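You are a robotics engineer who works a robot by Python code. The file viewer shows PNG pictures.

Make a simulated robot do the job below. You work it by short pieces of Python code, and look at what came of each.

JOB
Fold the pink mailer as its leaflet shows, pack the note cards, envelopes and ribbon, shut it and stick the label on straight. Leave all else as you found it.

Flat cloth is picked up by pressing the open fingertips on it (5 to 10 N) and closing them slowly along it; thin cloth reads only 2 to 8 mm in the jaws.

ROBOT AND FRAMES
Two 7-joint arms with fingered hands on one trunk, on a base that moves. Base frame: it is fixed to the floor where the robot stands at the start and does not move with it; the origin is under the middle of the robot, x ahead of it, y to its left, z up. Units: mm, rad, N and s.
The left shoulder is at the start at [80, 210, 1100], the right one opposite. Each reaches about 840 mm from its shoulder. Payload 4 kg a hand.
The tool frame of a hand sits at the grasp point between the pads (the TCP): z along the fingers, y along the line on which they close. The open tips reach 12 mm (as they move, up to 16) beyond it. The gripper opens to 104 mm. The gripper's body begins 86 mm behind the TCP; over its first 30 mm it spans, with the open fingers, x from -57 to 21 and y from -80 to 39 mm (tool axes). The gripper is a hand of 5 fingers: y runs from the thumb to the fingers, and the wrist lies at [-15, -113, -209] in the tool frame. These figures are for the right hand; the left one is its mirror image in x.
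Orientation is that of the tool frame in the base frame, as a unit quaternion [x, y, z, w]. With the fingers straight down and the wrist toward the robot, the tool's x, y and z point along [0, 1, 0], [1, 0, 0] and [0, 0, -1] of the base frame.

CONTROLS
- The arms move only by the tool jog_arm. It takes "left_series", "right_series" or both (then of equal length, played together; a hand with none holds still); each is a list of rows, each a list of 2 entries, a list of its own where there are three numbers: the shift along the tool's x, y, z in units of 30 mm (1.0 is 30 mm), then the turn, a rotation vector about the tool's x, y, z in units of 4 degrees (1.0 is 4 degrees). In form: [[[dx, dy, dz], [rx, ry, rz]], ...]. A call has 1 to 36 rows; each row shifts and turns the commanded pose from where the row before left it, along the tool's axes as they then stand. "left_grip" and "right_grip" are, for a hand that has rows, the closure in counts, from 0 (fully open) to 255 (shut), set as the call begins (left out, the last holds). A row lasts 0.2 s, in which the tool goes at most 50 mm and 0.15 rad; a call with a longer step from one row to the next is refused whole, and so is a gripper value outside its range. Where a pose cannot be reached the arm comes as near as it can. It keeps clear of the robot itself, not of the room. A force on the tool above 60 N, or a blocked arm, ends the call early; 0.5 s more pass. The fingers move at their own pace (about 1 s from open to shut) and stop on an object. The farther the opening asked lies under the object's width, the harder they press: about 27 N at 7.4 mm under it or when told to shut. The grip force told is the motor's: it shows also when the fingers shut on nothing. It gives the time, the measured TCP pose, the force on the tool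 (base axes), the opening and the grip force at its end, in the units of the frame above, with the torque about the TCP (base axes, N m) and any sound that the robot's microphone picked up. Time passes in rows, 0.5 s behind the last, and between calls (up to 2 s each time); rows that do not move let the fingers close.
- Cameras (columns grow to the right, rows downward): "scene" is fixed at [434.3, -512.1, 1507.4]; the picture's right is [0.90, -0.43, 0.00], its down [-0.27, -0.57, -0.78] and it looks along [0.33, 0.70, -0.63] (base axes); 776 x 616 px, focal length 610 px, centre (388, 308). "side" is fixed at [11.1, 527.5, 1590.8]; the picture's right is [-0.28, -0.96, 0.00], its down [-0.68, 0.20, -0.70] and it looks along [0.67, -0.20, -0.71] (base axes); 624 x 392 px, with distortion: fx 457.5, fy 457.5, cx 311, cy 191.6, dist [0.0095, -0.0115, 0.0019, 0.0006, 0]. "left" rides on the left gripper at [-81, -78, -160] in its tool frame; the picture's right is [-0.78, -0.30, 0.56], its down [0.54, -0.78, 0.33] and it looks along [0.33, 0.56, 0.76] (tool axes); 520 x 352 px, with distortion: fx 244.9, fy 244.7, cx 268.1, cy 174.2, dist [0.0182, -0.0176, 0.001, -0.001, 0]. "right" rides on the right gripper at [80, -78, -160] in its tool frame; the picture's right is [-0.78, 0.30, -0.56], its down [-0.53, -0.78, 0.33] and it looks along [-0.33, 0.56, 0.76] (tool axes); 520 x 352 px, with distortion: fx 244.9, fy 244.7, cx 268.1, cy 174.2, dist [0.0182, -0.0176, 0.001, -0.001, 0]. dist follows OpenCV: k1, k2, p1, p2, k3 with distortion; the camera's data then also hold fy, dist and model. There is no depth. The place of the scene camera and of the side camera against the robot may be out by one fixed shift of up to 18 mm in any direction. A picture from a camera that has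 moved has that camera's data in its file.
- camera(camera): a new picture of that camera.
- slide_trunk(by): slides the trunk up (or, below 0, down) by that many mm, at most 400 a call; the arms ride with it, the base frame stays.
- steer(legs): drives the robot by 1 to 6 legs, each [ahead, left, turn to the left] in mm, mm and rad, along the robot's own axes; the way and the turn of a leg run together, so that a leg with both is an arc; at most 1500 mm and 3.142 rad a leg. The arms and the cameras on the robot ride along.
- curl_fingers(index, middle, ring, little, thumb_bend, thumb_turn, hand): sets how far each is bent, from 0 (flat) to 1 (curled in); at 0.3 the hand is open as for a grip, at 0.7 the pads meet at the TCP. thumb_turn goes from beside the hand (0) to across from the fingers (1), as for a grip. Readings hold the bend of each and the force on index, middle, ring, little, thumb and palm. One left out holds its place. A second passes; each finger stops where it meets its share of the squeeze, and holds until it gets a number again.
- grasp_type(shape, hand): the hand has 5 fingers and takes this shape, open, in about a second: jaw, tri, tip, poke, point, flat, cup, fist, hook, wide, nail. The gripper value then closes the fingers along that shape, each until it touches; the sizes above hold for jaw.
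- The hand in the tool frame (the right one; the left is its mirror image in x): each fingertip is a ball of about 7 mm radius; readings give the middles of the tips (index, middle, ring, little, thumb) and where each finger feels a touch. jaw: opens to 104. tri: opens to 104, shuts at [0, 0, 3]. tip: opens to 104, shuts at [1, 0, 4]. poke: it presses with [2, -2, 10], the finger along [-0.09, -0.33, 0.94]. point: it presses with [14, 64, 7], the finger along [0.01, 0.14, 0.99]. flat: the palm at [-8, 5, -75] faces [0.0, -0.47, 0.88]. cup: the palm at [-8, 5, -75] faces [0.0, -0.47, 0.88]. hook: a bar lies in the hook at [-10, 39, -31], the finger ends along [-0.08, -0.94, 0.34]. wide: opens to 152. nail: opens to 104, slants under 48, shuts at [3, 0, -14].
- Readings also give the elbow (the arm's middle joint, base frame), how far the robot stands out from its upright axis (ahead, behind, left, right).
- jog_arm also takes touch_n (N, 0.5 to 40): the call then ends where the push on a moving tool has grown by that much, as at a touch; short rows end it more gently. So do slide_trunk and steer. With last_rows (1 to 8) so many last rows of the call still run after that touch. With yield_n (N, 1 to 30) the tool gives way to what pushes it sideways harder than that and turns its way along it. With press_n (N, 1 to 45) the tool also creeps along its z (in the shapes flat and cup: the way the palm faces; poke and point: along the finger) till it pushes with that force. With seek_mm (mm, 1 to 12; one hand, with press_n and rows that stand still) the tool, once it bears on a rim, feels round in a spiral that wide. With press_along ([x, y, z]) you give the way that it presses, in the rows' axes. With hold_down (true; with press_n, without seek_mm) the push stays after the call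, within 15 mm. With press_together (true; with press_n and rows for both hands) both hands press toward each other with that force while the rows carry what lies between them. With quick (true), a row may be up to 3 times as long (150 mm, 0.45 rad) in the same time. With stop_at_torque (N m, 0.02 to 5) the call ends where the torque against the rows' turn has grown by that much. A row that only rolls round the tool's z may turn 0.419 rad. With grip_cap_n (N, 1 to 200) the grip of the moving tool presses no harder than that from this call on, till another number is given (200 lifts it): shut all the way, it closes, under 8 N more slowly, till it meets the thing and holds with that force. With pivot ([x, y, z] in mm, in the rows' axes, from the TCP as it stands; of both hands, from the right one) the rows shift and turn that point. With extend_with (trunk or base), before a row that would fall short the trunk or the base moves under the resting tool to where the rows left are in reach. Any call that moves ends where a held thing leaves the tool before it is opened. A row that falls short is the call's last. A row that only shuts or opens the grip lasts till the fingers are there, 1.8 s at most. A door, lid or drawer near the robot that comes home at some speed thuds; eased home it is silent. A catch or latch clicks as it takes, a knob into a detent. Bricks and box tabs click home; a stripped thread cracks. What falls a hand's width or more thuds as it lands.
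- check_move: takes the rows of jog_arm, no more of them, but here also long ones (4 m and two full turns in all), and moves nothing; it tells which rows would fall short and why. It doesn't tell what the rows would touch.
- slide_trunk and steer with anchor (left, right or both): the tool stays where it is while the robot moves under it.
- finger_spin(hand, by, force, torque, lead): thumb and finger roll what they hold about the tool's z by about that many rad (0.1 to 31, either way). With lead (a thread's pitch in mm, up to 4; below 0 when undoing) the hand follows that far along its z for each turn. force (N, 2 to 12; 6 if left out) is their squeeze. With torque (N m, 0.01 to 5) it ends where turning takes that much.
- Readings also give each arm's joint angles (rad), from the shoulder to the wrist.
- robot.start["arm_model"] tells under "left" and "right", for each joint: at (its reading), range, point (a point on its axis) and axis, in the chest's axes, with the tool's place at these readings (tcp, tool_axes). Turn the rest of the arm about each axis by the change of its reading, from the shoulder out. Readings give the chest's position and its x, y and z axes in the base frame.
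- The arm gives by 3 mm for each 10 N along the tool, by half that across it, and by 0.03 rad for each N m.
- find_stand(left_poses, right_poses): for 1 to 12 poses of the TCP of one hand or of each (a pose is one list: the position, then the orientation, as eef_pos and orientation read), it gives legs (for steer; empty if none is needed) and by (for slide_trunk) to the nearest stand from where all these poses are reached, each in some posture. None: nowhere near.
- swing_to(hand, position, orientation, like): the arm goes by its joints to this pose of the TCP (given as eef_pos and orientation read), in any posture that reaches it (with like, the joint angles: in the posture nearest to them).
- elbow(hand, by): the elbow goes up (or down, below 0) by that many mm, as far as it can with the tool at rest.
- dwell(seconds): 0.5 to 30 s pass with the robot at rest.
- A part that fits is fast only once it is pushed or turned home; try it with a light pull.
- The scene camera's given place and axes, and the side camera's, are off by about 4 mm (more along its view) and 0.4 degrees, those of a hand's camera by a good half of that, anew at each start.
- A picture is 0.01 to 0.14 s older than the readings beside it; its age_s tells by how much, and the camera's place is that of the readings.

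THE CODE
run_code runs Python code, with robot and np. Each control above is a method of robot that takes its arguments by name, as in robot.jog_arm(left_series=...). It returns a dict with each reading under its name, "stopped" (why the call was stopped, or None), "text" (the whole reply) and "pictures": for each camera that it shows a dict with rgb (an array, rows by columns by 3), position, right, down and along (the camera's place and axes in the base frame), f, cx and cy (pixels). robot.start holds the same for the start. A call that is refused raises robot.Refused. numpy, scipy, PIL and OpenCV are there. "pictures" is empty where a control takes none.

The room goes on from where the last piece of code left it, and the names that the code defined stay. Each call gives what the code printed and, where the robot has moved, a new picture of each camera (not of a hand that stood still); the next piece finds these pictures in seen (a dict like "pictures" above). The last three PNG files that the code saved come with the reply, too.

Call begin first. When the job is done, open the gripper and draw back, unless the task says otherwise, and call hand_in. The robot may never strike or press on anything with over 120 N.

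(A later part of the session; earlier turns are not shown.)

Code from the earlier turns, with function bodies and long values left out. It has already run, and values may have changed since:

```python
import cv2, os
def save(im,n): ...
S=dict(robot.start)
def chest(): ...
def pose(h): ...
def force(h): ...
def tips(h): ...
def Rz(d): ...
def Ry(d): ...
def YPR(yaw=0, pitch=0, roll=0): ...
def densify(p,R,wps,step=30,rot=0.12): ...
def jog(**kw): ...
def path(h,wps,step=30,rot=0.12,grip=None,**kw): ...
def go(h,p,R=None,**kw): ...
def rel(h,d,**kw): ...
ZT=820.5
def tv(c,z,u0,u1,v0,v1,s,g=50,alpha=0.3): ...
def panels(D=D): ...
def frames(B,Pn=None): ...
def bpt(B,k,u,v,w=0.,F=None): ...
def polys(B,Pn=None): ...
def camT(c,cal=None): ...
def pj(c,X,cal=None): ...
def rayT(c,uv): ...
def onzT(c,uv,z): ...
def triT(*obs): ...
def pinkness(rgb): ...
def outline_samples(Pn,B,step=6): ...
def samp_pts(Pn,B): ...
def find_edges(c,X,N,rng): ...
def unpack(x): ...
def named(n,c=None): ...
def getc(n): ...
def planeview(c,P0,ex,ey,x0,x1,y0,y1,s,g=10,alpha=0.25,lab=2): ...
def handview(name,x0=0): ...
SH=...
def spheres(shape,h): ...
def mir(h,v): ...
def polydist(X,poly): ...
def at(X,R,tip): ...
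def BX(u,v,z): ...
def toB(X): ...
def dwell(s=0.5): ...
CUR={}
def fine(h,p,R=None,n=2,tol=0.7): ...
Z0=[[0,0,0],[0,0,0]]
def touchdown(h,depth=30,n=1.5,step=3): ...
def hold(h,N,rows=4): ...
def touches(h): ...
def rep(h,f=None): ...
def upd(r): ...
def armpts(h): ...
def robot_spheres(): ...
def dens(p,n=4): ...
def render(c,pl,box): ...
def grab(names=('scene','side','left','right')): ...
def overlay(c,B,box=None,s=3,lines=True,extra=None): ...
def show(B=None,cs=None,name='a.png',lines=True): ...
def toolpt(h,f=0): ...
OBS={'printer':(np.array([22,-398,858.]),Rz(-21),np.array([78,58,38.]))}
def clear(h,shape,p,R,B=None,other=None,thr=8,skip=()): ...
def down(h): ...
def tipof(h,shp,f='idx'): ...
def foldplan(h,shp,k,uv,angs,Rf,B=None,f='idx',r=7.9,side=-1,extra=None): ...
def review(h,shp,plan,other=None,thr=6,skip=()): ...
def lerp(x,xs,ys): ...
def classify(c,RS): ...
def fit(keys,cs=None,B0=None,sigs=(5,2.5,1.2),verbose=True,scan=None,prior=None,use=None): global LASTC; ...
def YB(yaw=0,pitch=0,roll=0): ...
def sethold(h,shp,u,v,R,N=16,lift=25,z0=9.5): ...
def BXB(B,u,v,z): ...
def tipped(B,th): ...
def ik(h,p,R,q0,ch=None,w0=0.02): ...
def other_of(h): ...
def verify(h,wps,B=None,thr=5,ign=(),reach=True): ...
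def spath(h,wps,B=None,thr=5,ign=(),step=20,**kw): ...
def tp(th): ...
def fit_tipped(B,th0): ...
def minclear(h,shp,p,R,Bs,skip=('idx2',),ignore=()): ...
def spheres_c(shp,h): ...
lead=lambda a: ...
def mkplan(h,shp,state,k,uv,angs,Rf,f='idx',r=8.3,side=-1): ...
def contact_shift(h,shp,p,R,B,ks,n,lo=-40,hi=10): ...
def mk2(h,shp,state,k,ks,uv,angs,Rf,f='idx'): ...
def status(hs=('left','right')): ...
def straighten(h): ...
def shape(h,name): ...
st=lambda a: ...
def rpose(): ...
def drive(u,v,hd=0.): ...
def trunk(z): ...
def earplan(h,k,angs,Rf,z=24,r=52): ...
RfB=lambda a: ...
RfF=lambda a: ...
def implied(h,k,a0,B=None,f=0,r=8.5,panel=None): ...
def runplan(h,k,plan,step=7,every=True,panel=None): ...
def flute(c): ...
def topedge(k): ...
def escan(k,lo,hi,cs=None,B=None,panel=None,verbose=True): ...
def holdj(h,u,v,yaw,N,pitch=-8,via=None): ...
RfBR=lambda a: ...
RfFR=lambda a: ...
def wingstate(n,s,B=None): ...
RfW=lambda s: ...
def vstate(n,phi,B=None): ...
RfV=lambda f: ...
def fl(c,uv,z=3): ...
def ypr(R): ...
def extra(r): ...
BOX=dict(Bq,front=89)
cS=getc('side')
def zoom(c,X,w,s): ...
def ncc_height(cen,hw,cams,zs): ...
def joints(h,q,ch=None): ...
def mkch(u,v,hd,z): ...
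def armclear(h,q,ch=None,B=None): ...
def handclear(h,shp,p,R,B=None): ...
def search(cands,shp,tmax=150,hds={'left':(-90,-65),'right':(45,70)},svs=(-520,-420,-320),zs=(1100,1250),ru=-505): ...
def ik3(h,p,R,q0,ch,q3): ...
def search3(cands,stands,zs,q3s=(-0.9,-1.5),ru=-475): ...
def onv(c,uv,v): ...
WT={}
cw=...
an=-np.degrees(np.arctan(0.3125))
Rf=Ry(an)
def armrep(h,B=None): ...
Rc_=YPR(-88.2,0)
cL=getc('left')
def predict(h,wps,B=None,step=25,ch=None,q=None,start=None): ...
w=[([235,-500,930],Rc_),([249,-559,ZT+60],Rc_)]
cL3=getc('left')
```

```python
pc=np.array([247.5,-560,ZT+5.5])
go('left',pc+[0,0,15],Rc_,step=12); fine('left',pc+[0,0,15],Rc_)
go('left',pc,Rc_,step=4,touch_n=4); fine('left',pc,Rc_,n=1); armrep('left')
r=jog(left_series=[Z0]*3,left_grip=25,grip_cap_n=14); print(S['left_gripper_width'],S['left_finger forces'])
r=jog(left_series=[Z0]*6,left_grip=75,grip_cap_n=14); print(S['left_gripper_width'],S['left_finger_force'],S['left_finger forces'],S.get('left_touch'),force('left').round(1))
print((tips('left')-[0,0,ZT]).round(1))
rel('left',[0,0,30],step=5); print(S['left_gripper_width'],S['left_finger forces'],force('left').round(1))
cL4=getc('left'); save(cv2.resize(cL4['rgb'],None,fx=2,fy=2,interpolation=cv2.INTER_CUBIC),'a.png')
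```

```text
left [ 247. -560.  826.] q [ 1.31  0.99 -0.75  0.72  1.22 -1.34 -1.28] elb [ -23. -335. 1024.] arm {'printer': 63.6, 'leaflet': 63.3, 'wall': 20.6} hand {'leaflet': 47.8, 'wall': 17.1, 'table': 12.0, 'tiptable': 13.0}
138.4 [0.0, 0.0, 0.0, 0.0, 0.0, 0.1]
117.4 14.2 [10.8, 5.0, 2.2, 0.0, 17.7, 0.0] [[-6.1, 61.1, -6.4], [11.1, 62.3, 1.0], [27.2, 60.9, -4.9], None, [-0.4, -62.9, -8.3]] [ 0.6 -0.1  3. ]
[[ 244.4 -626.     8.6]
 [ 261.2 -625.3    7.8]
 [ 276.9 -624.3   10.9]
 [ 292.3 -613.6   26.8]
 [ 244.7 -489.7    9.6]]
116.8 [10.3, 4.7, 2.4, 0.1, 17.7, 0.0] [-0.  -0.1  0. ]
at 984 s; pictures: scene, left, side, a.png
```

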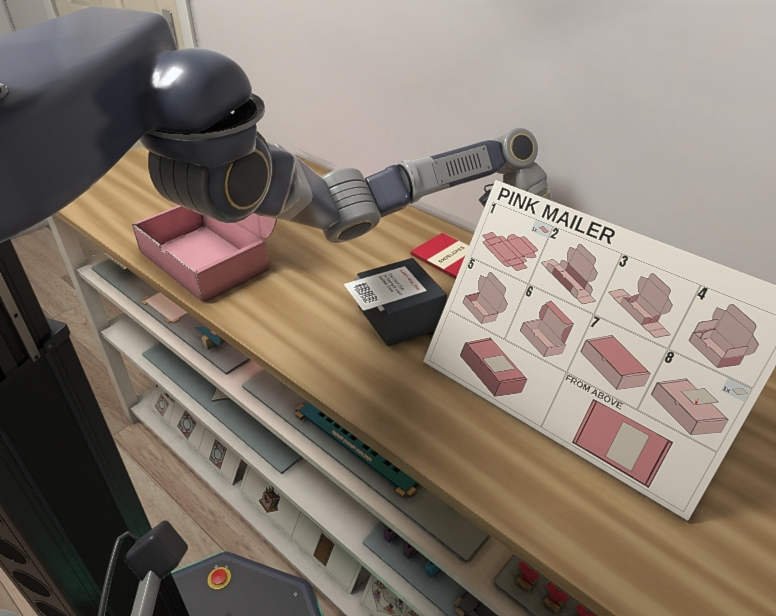

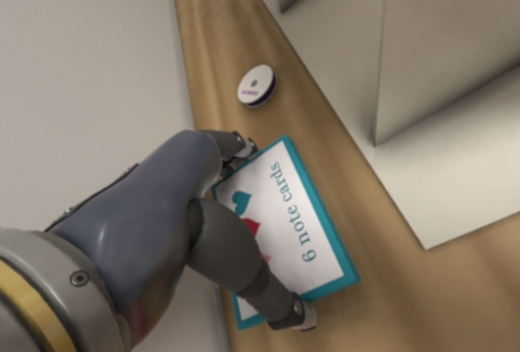

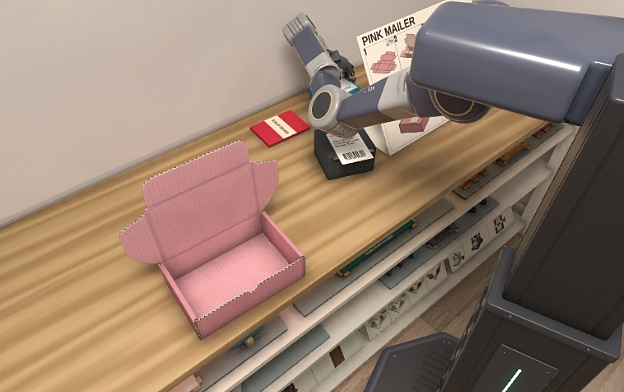

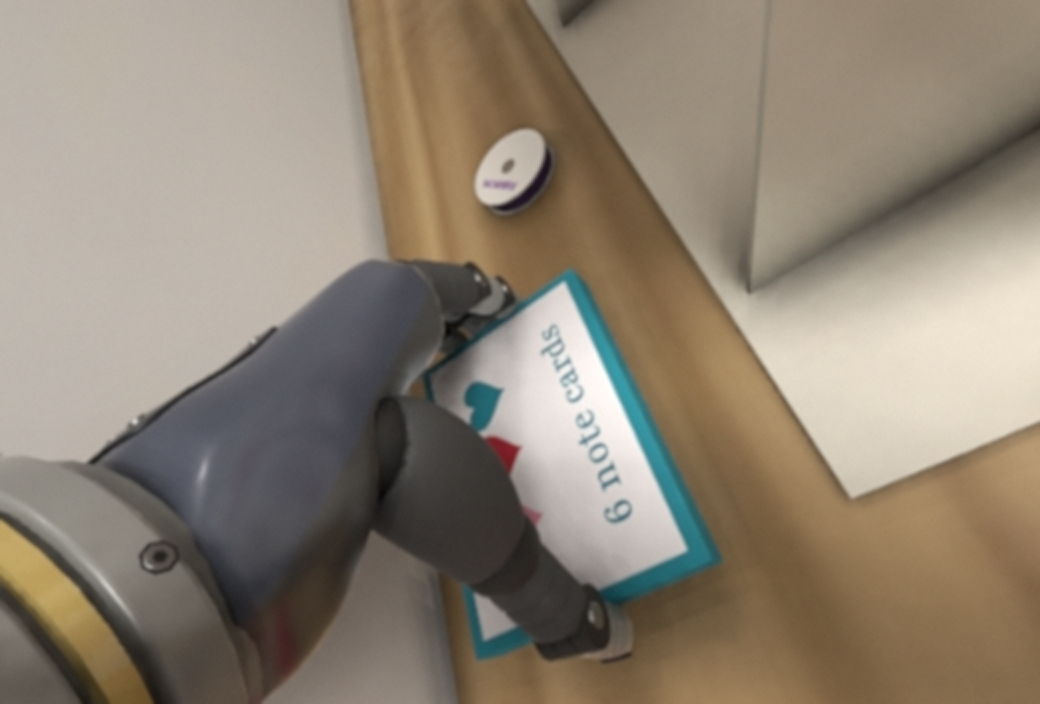

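```python
w=[([240,-500,930],Rc_),([160,-420,1010],YPR(-92,0))]
predict('left',w)
path('left',w,step=20); armrep('left')
(ru,rv),hd=rpose(); p,_=pose('left')
drive(ru-290,rv,hd); armrep('left')
(ru,rv),hd=rpose(); p,_=pose('left')
drive(ru+(-125-p[0]),rv+(-9-p[1]),hd); armrep('left'); print(S['left_gripper_width'],S['left_finger forces'])
for rl in(0,4,7):
  for ub in(0,6):
    R_=YB(-90,0,rl); print(rl,ub,clear('left','wide',BX(ub,0,9),R_,BOX,None,thr=12))
cs=grab(('side','left','scene')); LASTC=cs; show(BOX,cs,'a.png')
```

```text
pred {'box': 16.8, 'err': -0.0, 'margin': 8, 'h_leaflet': 29.5, 'h_wall': 19.0} q [ 1.78  1.1  -0.77  1.33  1.46 -1.85 -1.04] elb [ -56. -218. 1054.]
left [ 161. -419. 1011.] q [ 1.75  1.07 -0.69  1.33  1.4  -1.9  -1.04] elb [ -53. -230. 1044.] arm {'box': 17.4} hand {'leaflet': 30.7}
robot (array([-775.65, -380.32]), np.float64(-67.37718691776962))
left [-127. -417. 1012.] q [ 1.75  1.07 -0.69  1.34  1.4  -1.9  -1.04] elb [-343. -227. 1044.] arm {} hand {}
robot (array([-775.45,   33.75]), np.float64(-67.1480037997173))
left [-126.    2. 1010.] q [ 1.75  1.07 -0.69  1.33  1.4  -1.9  -1.04] elb [-342.  191. 1044.] arm {} hand {}
115.5 [9.6, 4.6, 3.7, 0.1, 17.9, 0.0]
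0 0 {'lid': ('wrist', -1.2), 'tuck': ('wrist', -1.9), 'dustL': ('wrist', 1.1), 'innerL': ('thb2', 11.1), 'innerR': ('mid1', 9.8)}
0 6 {'back': ('lit0', 11.1), 'lid': ('wrist', -6.9), 'tuck': ('wrist', -7.6), 'dustL': ('wrist', -4.4), 'innerL': ('thb2', 11.1), 'innerR': ('mid1', 9.8)}
4 0 {'innerL': ('thb2', 11.1), 'innerR': ('mid1', 9.8)}
4 6 {'lid': ('wrist', 7.2), 'tuck': ('wrist', 6.5), 'dustL': ('wrist', 9.2), 'innerL': ('thb2', 11.1), 'innerR': ('mid1', 9.8)}
7 0 {'innerL': ('thb2', 11.1), 'innerR': ('mid1', 9.8)}
7 6 {'innerL': ('thb2', 11.1), 'innerR': ('mid1', 9.8)}
at 998 s; pictures: scene, right, left, side, a.png
```

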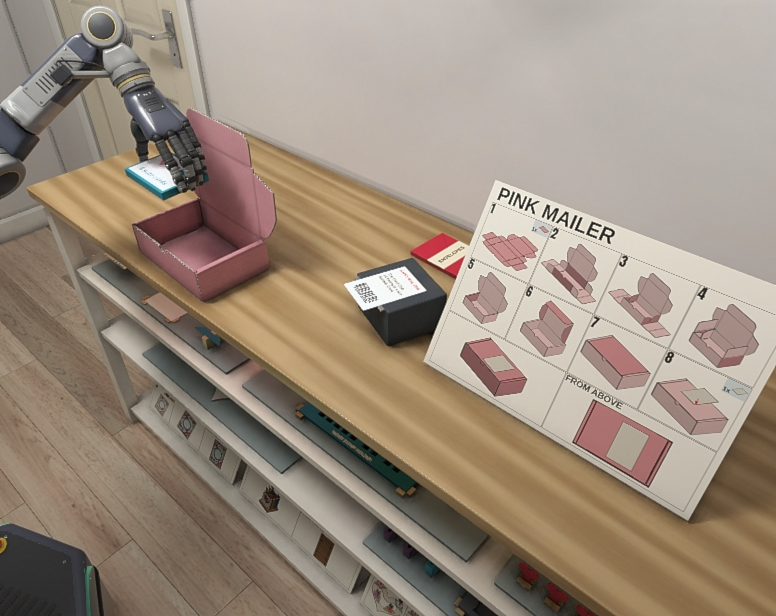

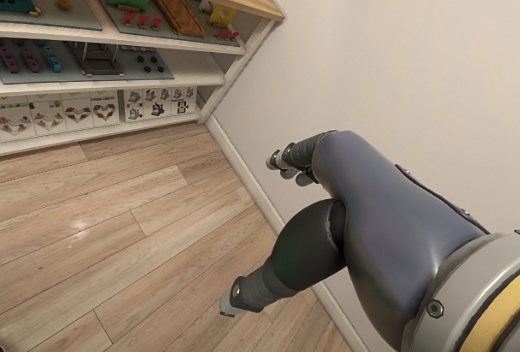

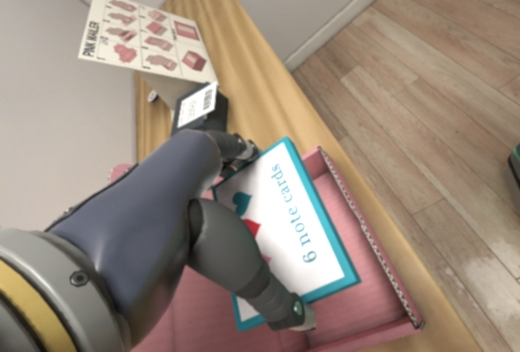

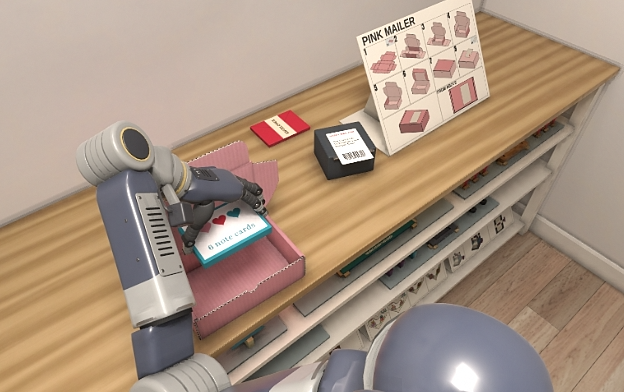

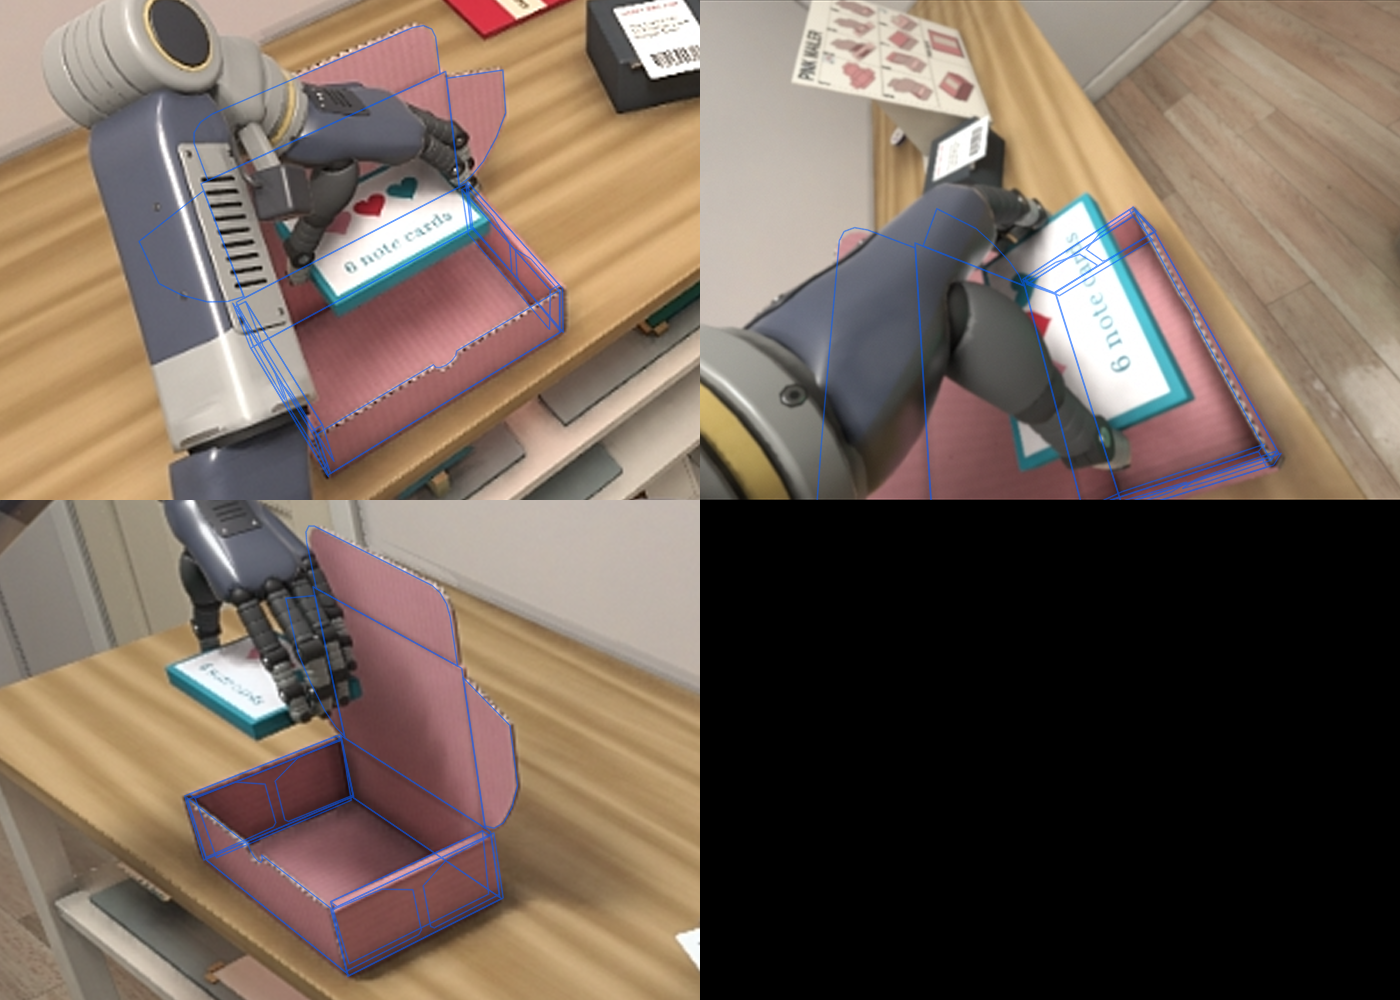

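```python
Rp=YB(-90,0,4)
w=[(BX(-6,-1,120),Rp),(BX(5,-1,70),Rp),(BX(7,-1,24),Rp)]
predict('left',w); spath('left',w,thr=3,step=15); armrep('left'); print(force('left').round(1))
touchdown('left',depth=18,n=2.5,step=2.5); print(toB(pose('left')[0]).round(1),force('left').round(1),S['left_finger forces'])
cL5=getc('left')
r=jog(left_series=[Z0]*5,left_grip=22); print(S['left_gripper_width'],S['left_finger forces'])
go('left',BX(0,-1,80),Rp,step=10); go('left',BX(-25,0,170),Rp,step=20)
cs=grab(('side','left','scene')); LASTC=cs; show(BOX,cs+[cL5],'a.png')
```

```text
pred {'box': 8.3, 'err': -0.0, 'margin': 14, 'h_table': 30.7, 'h_tiptable': 30.5} q [ 1.65  0.82 -0.69  1.08  1.13 -1.61 -1.44] elb [-371.  148.  984.]
left [-89.  -9. 844.] q [ 1.71  0.84 -0.79  1.1   1.2  -1.58 -1.42] elb [-373.  163.  990.] arm {'box': 11.5} hand {'table': 30.2, 'tiptable': 30.1}
[0.2 0.8 0.1]
STOPPED stopped in row 8 (left hand): the force on the tool changed by as much as was asked; the commanded pose now lies on the row's line, as far along as the tool got
[ 5.7  1.9 14. ] [-0.2 -0.3  0.2] [10.8, 5.0, 4.1, 0.0, 19.1, 0.0]
140.2 [0.1, 0.1, 0.1, 0.0, 0.0, 0.1]
at 1015 s; pictures: scene, left, side, a.png
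```

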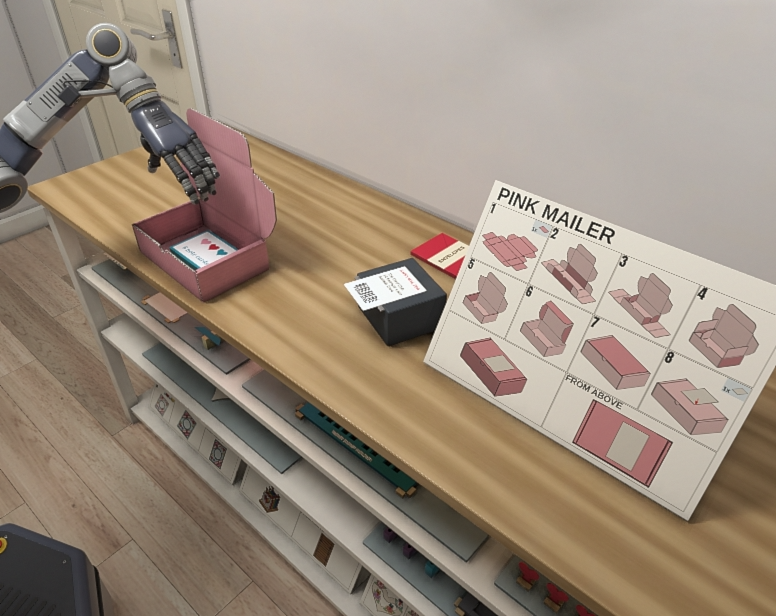

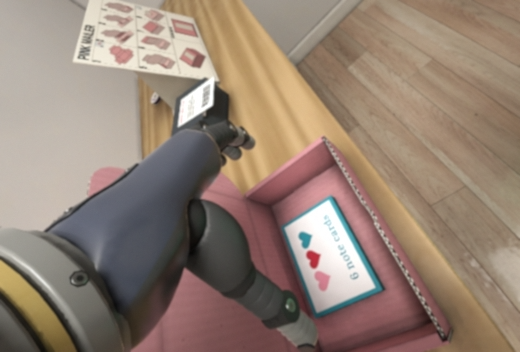

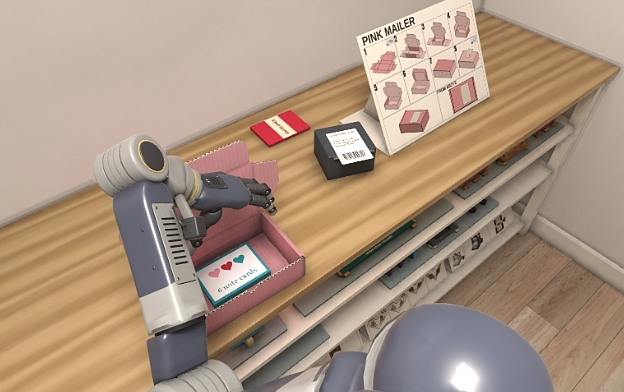

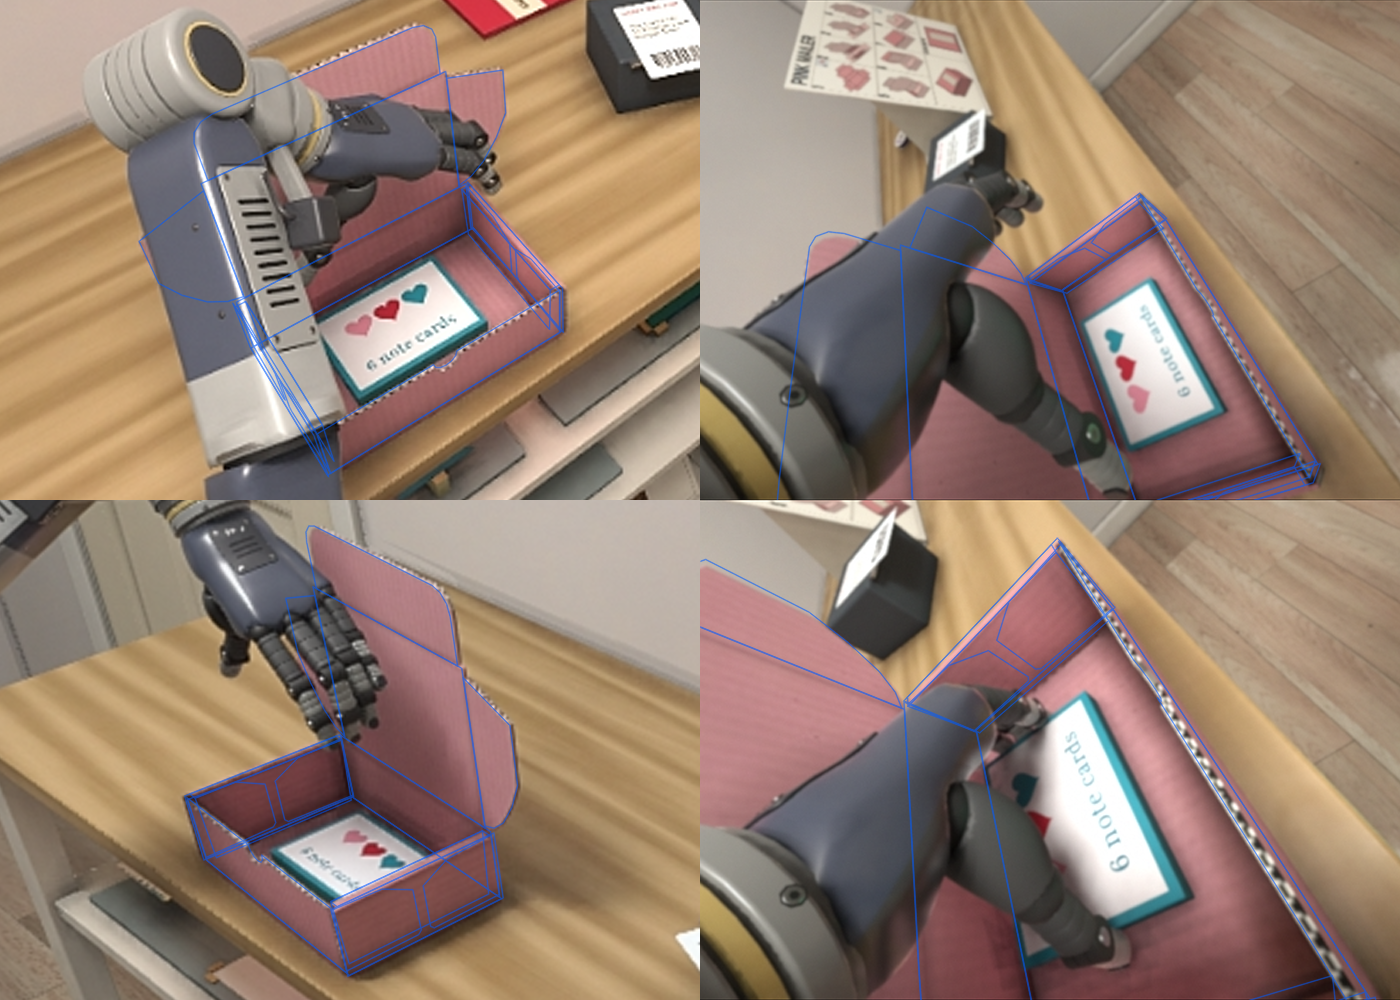

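```python
print(toB(onzT(cs[1],pj(cs[1],BX(8,0,18))[0],ZT+18)))
save(np.hstack([planeview(cs[1],BX(0,0,18),Rz(BOX['yaw'])@[0,-1,0],Rz(BOX['yaw'])@[-1,0,0],-115,115,-85,85,3),planeview(cL,np.array([235,-360,ZT+9]),[0,-1,0],[-1,0,0],-90,90,-85,85,3)]),'a.png')
Re=YPR(-92,0); pe=np.array([233,-360,ZT+2.5])
res=[]
for hd in(-68,-55,-45):
    for sv in(-380,-420,-460):
        for z in(1150,1200,1250):
            off=Rz(hd)@[78,208,0]; ch=mkch(-484,sv-off[1],hd,z); ww=[]
            for dz in(0,100):
                q,ep,er,mg=ik3('left',pe+[0,0,dz],Re,[1.5,1.1,-0.75,0.9,1.3,-1.5,-1.3],ch,-0.75); o,J=armclear('left',q,ch,BOX); o.pop('wall'); ww.append((min(o.values()),min(o,key=o.get),round(ep,1),round(mg,2),round(q[3],2)))
            if ww[0][2]<1: res.append((min(w_[0] for w_ in ww),hd,sv,round(sv-off[1]),z,ww))
for r_ in sorted(res,reverse=True)[:12]: print(r_)
```

```text
[ 8. -0. 18.]
(117.6, -68, -460, -466, 1250, [(144.8, 'box', 0.0, 0.05, np.float64(0.08)), (117.6, 'box', 0.0, 0.1, np.float64(0.53))])
(112.8, -45, -460, -552, 1200, [(134.7, 'box', 0.0, 0.01, np.float64(0.05)), (112.8, 'box', 0.0, 0.24, np.float64(0.42))])
(96.3, -55, -460, -515, 1200, [(105.4, 'box', 0.0, 0.26, np.float64(0.3)), (96.3, 'box', 0.0, 0.22, np.float64(0.55))])
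(92.7, -55, -420, -475, 1250, [(108.2, 'box', 0.0, 0.21, np.float64(0.24)), (92.7, 'box', 0.0, 0.32, np.float64(0.6))])
(89.0, -68, -460, -466, 1200, [(96.4, 'box', 0.0, 0.15, np.float64(0.38)), (89.0, 'box', 0.0, 0.08, np.float64(0.61))])
(85.6, -68, -420, -426, 1250, [(96.9, 'box', 0.0, 0.23, np.float64(0.34)), (85.6, 'box', 0.0, 0.13, np.float64(0.66))])
(83.4, -45, -460, -552, 1150, [(83.4, 'printer', 0.0, 0.27, np.float64(0.31)), (90.6, 'box', 0.0, 0.17, np.float64(0.46))])
(79.7, -45, -380, -472, 1250, [(94.2, 'box', 0.0, 0.19, np.float64(0.22)), (79.7, 'box', 0.0, 0.36, np.float64(0.59))])
(77.0, -45, -420, -512, 1200, [(83.3, 'box', 0.0, 0.29, np.float64(0.32)), (77.0, 'box', 0.0, 0.26, np.float64(0.56))])
(66.8, -55, -460, -515, 1150, [(66.8, 'printer', 0.0, 0.3, np.float64(0.46)), (75.3, 'box', 0.0, 0.15, np.float64(0.58))])
(65.7, -55, -380, -435, 1250, [(72.6, 'box', 0.0, 0.36, np.float64(0.4)), (65.7, 'box', 0.0, 0.35, np.float64(0.69))])
(63.1, -55, -420, -475, 1200, [(67.4, 'box', 0.0, 0.4, np.float64(0.47)), (63.1, 'box', 0.0, 0.24, np.float64(0.67))])
at 1015 s; pictures: a.png
```

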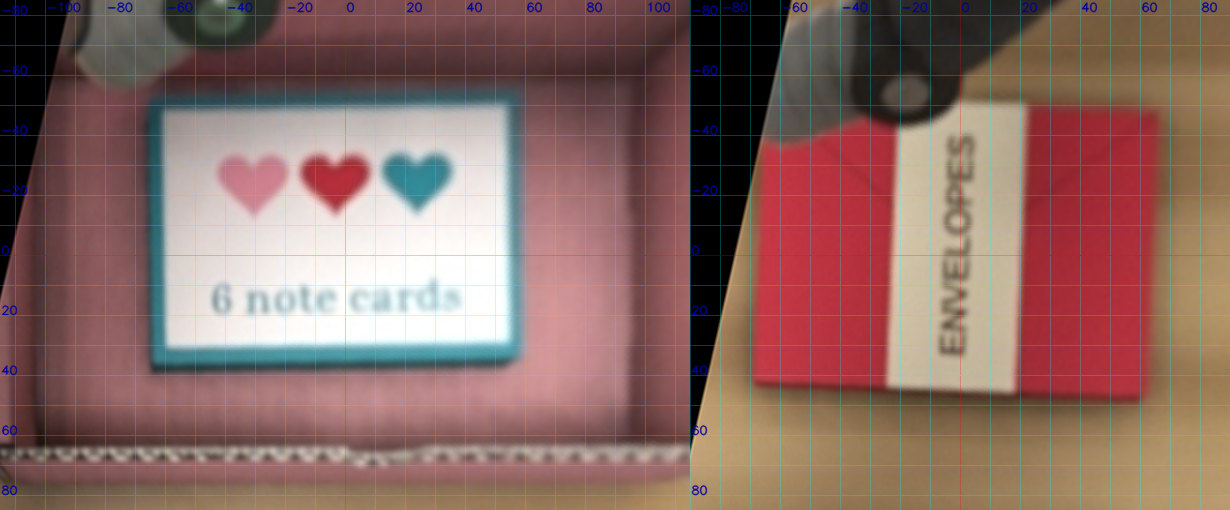

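```python
trunk(1330); armrep('left')
drive(-775,-455,-55); armrep('left')
p,_=pose('left'); go('left',[p[0],-350,1120],Re,step=25); armrep('left')
drive(-540,-455,-55); drive(-486,-455,-55); armrep('left')
trunk(1230); armrep('left')
w=[([233,-360,ZT+70],Re)]
predict('left',w+[(pe,Re)]); spath('left',w,step=20); armrep('left')
jog(left_series=[Z0]*3,left_grip=0); dwell(0.5); cL6=getc('left'); cS=getc('side')
save(np.hstack([planeview(c,np.array([235,-360,ZT+9]),[0,-1,0],[-1,0,0],-90,90,-70,70,4) for c in(cL6,)]),'a.png')
```

```text
left [-117.   -8. 1115.] q [ 1.74  1.   -0.7   1.38  1.32 -1.84 -1.11] elb [-349.  182. 1155.] arm {} hand {}
robot (array([-768.16, -453.71]), np.float64(-55.173185881483086))
left [-116. -359. 1117.] q [ 1.74  1.   -0.7   1.38  1.32 -1.84 -1.11] elb [-383. -222. 1156.] arm {} hand {}
left [-116. -349. 1120.] q [ 1.67  1.1  -0.7   1.17  1.41 -1.96 -1.29] elb [-360. -220. 1181.] arm {} hand {}
robot (array([-536.71, -455.33]), np.float64(-54.31374918878686))
robot (array([-483.09, -461.43]), np.float64(-55.05859432245692))
left [ 164. -353. 1120.] q [ 1.68  1.1  -0.7   1.17  1.41 -1.96 -1.29] elb [ -78. -222. 1180.] arm {} hand {}
left [ 166. -353. 1022.] q [ 1.68  1.1  -0.7   1.18  1.41 -1.96 -1.29] elb [ -78. -222. 1082.] arm {'box': 47.8} hand {}
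pred {'err': -0.0, 'margin': 9, 'h_wall': 23.1, 'h_table': 8.5, 'h_tiptable': 9.5} q [ 1.4   1.05 -0.7   0.44  1.23 -1.55 -1.83] elb [ -44. -283. 1068.]
left [ 231. -360.  889.] q [ 1.49  1.07 -0.74  0.68  1.27 -1.67 -1.65] elb [ -53. -262. 1073.] arm {'wall': 30.5, 'box': 59.7} hand {'wall': 25.5}
at 1039 s; pictures: scene, right, left, side, a.png
```

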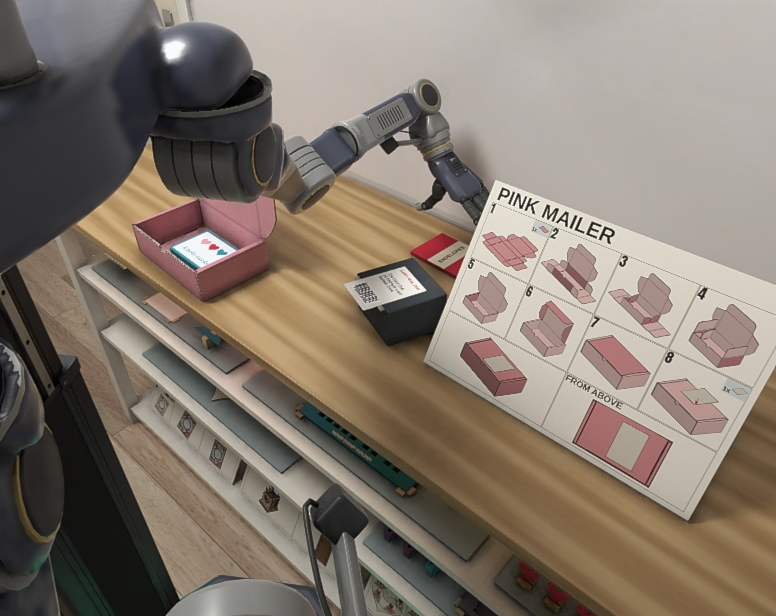

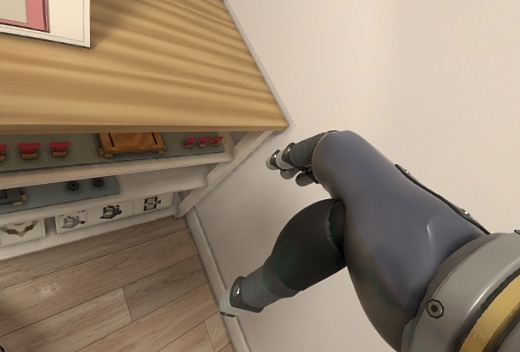

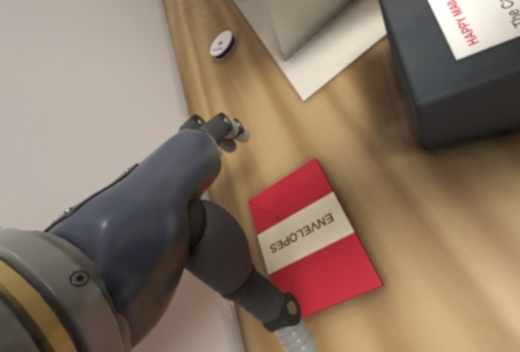

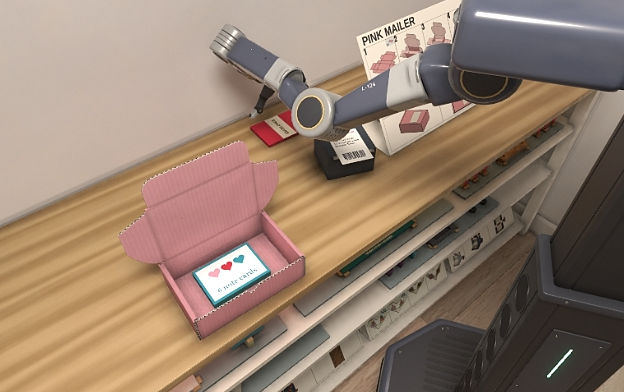

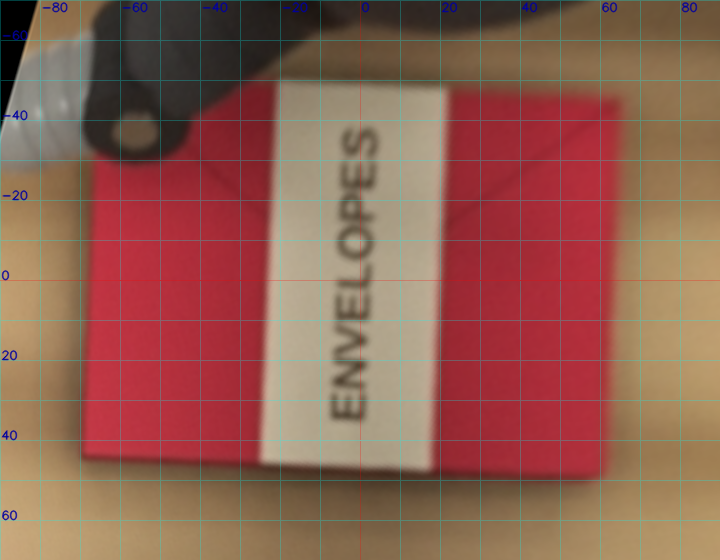

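```python
Re=YPR(-92.4,0); pe=np.array([234,-357.5,ZT])
go('left',pe+[0,0,10],Re,step=12); fine('left',pe+[0,0,10],Re)
jog(left_series=[Z0]*3,left_grip=12); dwell(0.5); print(S['left_gripper_width'],S['left_fingertips'])
touchdown('left',depth=18,n=2.0,step=2); print((pose('left')[0]-[0,0,ZT]).round(1),force('left').round(1),S['left_finger forces']); print((tips('left')-[0,0,ZT]).round(1))
cL7=getc('left'); save(cv2.resize(cL7['rgb'],None,fx=2.2,fy=2.2,interpolation=cv2.INTER_CUBIC),'a.png')
```

```text
145.3 [[-5.8, 78.8, -11.4], [10.8, 80.3, -10.5], [26.9, 80.0, -14.7], [43.6, 73.1, -31.8], [0.1, -80.3, -12.1]]
STOPPED stopped in row 9 (left hand): the force on the tool changed by as much as was asked; the commanded pose now lies on the row's line, as far along as the tool got
[ 231.9 -360.1   -3.6] [0.2 0.3 1.8] [0.0, 0.8, 0.0, 0.1, 0.2, 0.0]
[[ 222.8 -438.6    8.1]
 [ 239.2 -439.9    6.3]
 [ 255.4 -441.1   11.5]
 [ 272.4 -434.8   28.6]
 [ 235.3 -279.8    8.2]]
at 1050 s; pictures: scene, left, side, a.png
```

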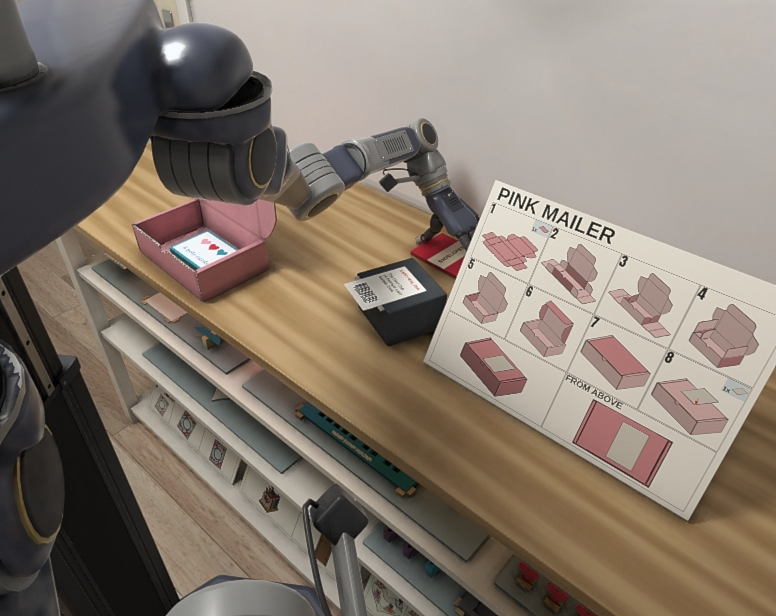

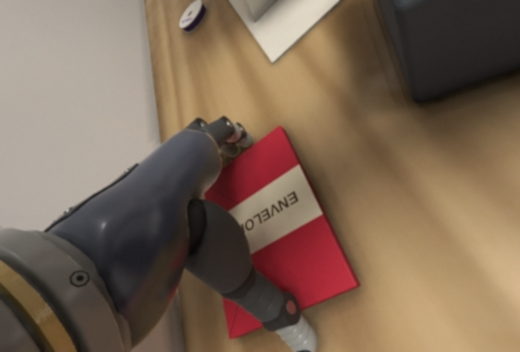

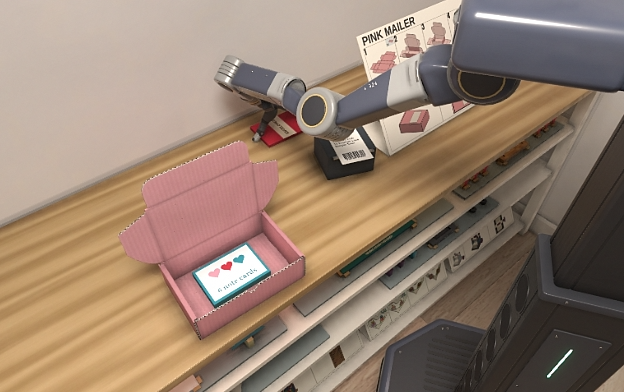

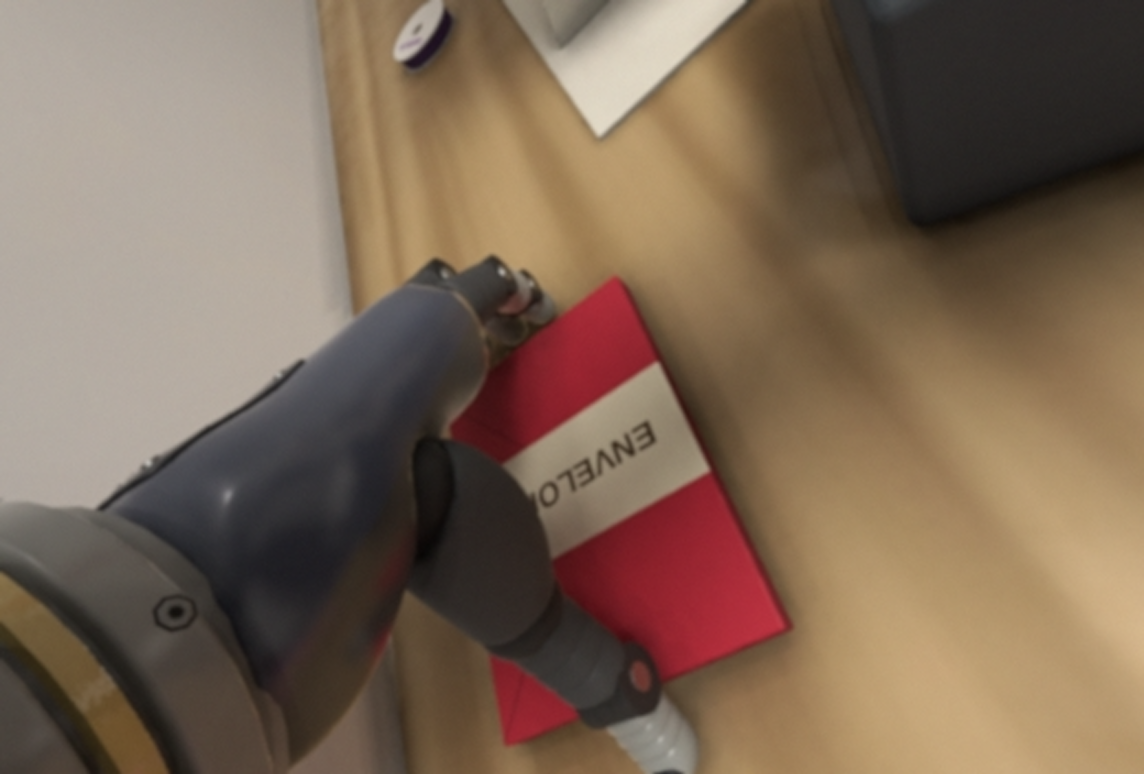

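```python
go('left',np.array([234,-358.5,ZT+1.2]),Re,step=3); fine('left',np.array([234,-358.5,ZT+1.2]),Re,n=1)
r=jog(left_series=[Z0]*6,left_grip=62,grip_cap_n=12); print(S['left_gripper_width'],S['left_finger_force'],S['left_finger forces'],S.get('left_touch'),force('left').round(1)); print(S['left_fingertips'])
print((tips('left')-[0,0,ZT]).round(1))
rel('left',[0,0,10],step=2.5); print(S['left_gripper_width'],S['left_finger forces'],S.get('left_touch'),force('left').round(1))
dwell(2); print(S['left_gripper_width'],S['left_finger forces'],S.get('left_touch'),force('left').round(1))
cL7=getc('left'); save(cv2.resize(cL7['rgb'],None,fx=2.2,fy=2.2,interpolation=cv2.INTER_CUBIC),'a.png')
```

```text
121.1 12.6 [10.8, 6.2, 3.1, 0.0, 19.0, 0.0] [[-6.6, 65.3, -3.9], [11.1, 68.1, 0.6], [26.9, 65.8, -3.4], None, [-0.5, -66.7, -4.2]] [-1.   0.7  6.8]
[[-6.3, 70.0, -3.2], [10.9, 70.9, -1.7], [27.0, 70.1, -6.8], [43.0, 58.0, -19.4], [-1.2, -72.1, -5.4]]
[[ 227.1 -429.1    9.7]
 [ 244.2 -430.7    8.2]
 [ 260.3 -430.6   13.3]
 [ 276.8 -419.2   25.9]
 [ 238.3 -287.3   11.7]]
121.1 [10.3, 5.4, 4.4, 0.0, 19.9, 0.0] [[-7.1, 64.7, -2.9], [10.6, 64.4, -1.1], [27.3, 63.9, -4.3], None, [-1.8, -66.8, -3.4]] [-0.8  0.4  0.3]
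121.1 [10.6, 5.3, 5.3, 0.0, 20.6, 0.1] [[-7.0, 64.1, -3.3], [9.4, 64.7, -1.4], [26.8, 64.1, -3.5], None, [-1.6, -67.9, -4.0]] [-1.  -0.3  0. ]
at 1061 s; pictures: scene, left, side, a.png
```

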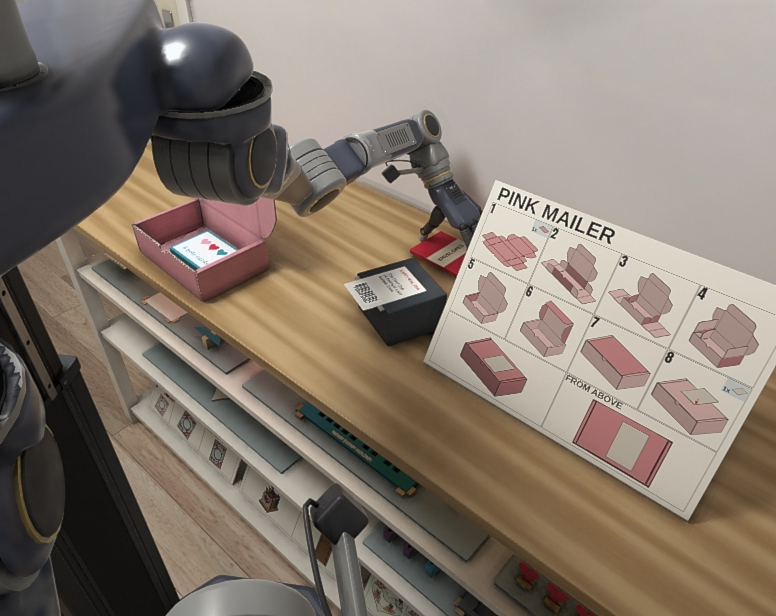

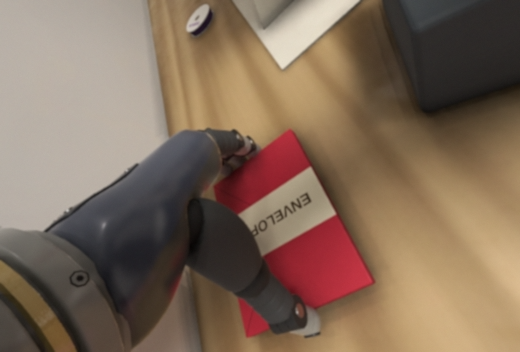

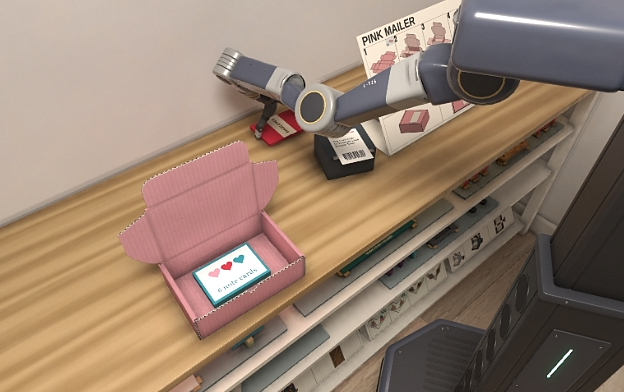

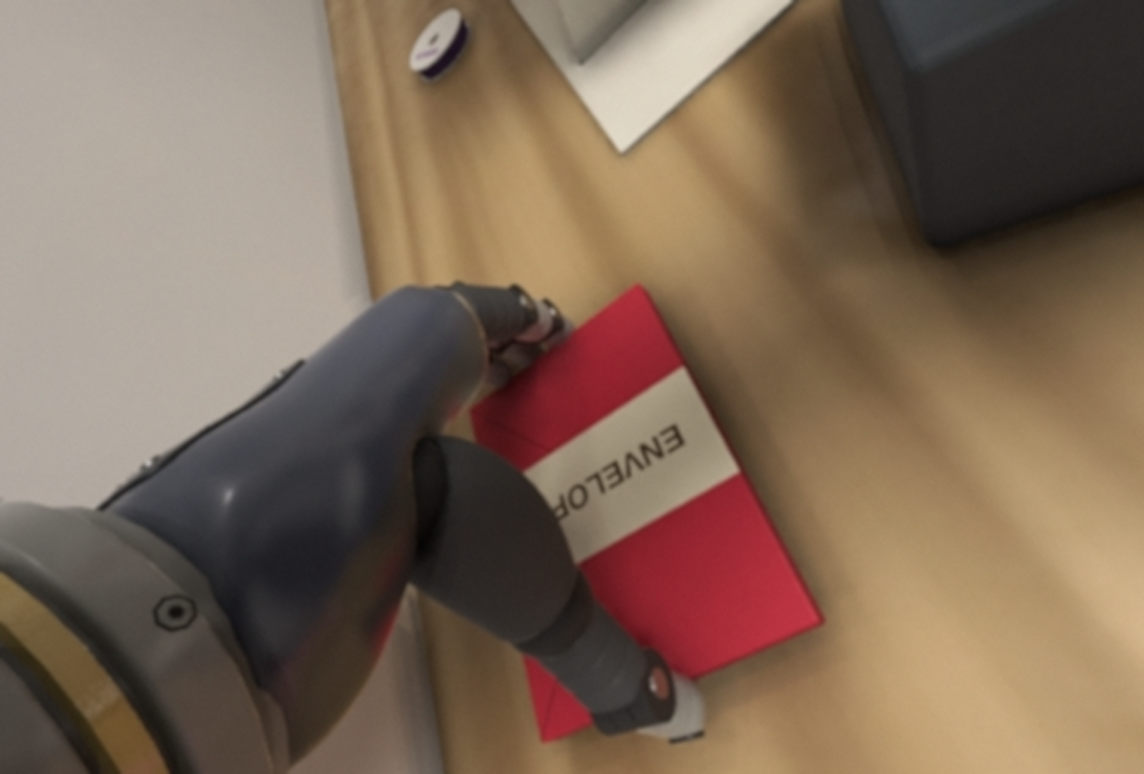

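```python
touchdown('left',depth=14,n=2.5,step=2)
jog(left_series=[Z0]*4,left_grip=24); dwell(0.5); print(S['left_gripper_width'],S['left_finger forces'])
r=jog(left_series=[Z0]*4,press_n=5); print((tips('left')-[0,0,ZT]).round(1),force('left').round(1),S['left_finger forces'])
r=jog(left_series=[Z0]*7,left_grip=58,grip_cap_n=10,press_n=9); print(S['left_gripper_width'],S['left_finger_force'],S['left_finger forces'],S.get('left_touch'),force('left').round(1)); print(S['left_fingertips'])
print((tips('left')-[0,0,ZT]).round(1),(pose('left')[0]-[0,0,ZT]).round(1))
rel('left',[0,0,14],step=2.5); print(S['left_gripper_width'],S['left_finger forces'],S.get('left_touch'),force('left').round(1))
dwell(3); print(S['left_gripper_width'],S['left_finger forces'],S.get('left_touch'),S['left_fingertips'])
cL8=getc('left'); save(cv2.resize(cL8['rgb'],None,fx=2.2,fy=2.2,interpolation=cv2.INTER_CUBIC),'a.png')
```

```text
STOPPED stopped in row 5 (left hand): the force on the tool changed by as much as was asked; the commanded pose now lies on the row's line, as far along as the tool got
138.4 [0.0, 0.0, 0.1, 0.0, 0.1, 0.1]
[[ 225.1 -436.2    8.7]
 [ 241.5 -438.2    6.3]
 [ 259.3 -438.9   10.7]
 [ 274.6 -434.    29.4]
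 [ 237.6 -282.5    7.9]] [0.6 0.7 2.6] [0.1, 2.0, 0.1, 0.1, 1.0, 0.0]
133.2 9.9 [4.6, 5.2, 2.3, 0.0, 9.6, 0.1] [[-7.6, 67.0, -8.5], [10.3, 79.3, 0.5], [27.8, 66.6, -8.3], None, [0.7, -68.3, -7.3]] [-1.1 -0.2  8.6]
[[-6.6, 71.4, -5.8], [10.4, 75.8, -6.3], [28.2, 71.1, -7.3], [43.7, 66.6, -26.2], [-0.1, -73.2, -5.5]]
[[ 225.6 -431.9    5. ]
 [ 242.4 -437.     5.5]
 [ 260.4 -433.1    6.5]
 [ 276.1 -429.2   25.4]
 [ 238.7 -287.7    4.1]] [ 235.5 -360.9   -1.1]
131.0 [6.5, 1.1, 4.2, 0.0, 11.3, 0.1] [[-6.9, 67.5, -8.4], [11.4, 67.3, -5.7], [27.4, 66.7, -7.9], None, [-0.3, -64.8, -9.8]] [-0.5 -0.1 -0.3]
130.2 [6.2, 0.5, 5.7, 0.0, 12.0, 0.0] [[-6.1, 67.0, -8.5], [11.2, 65.7, -5.3], [27.9, 66.0, -7.5], None, [0.1, -64.9, -9.3]] [[-6.7, 72.1, -4.7], [11.0, 73.1, -5.4], [28.5, 71.4, -6.1], [43.0, 65.8, -24.9], [-0.9, -72.5, -6.1]]
at 1079 s; pictures: scene, left, side, a.png
```

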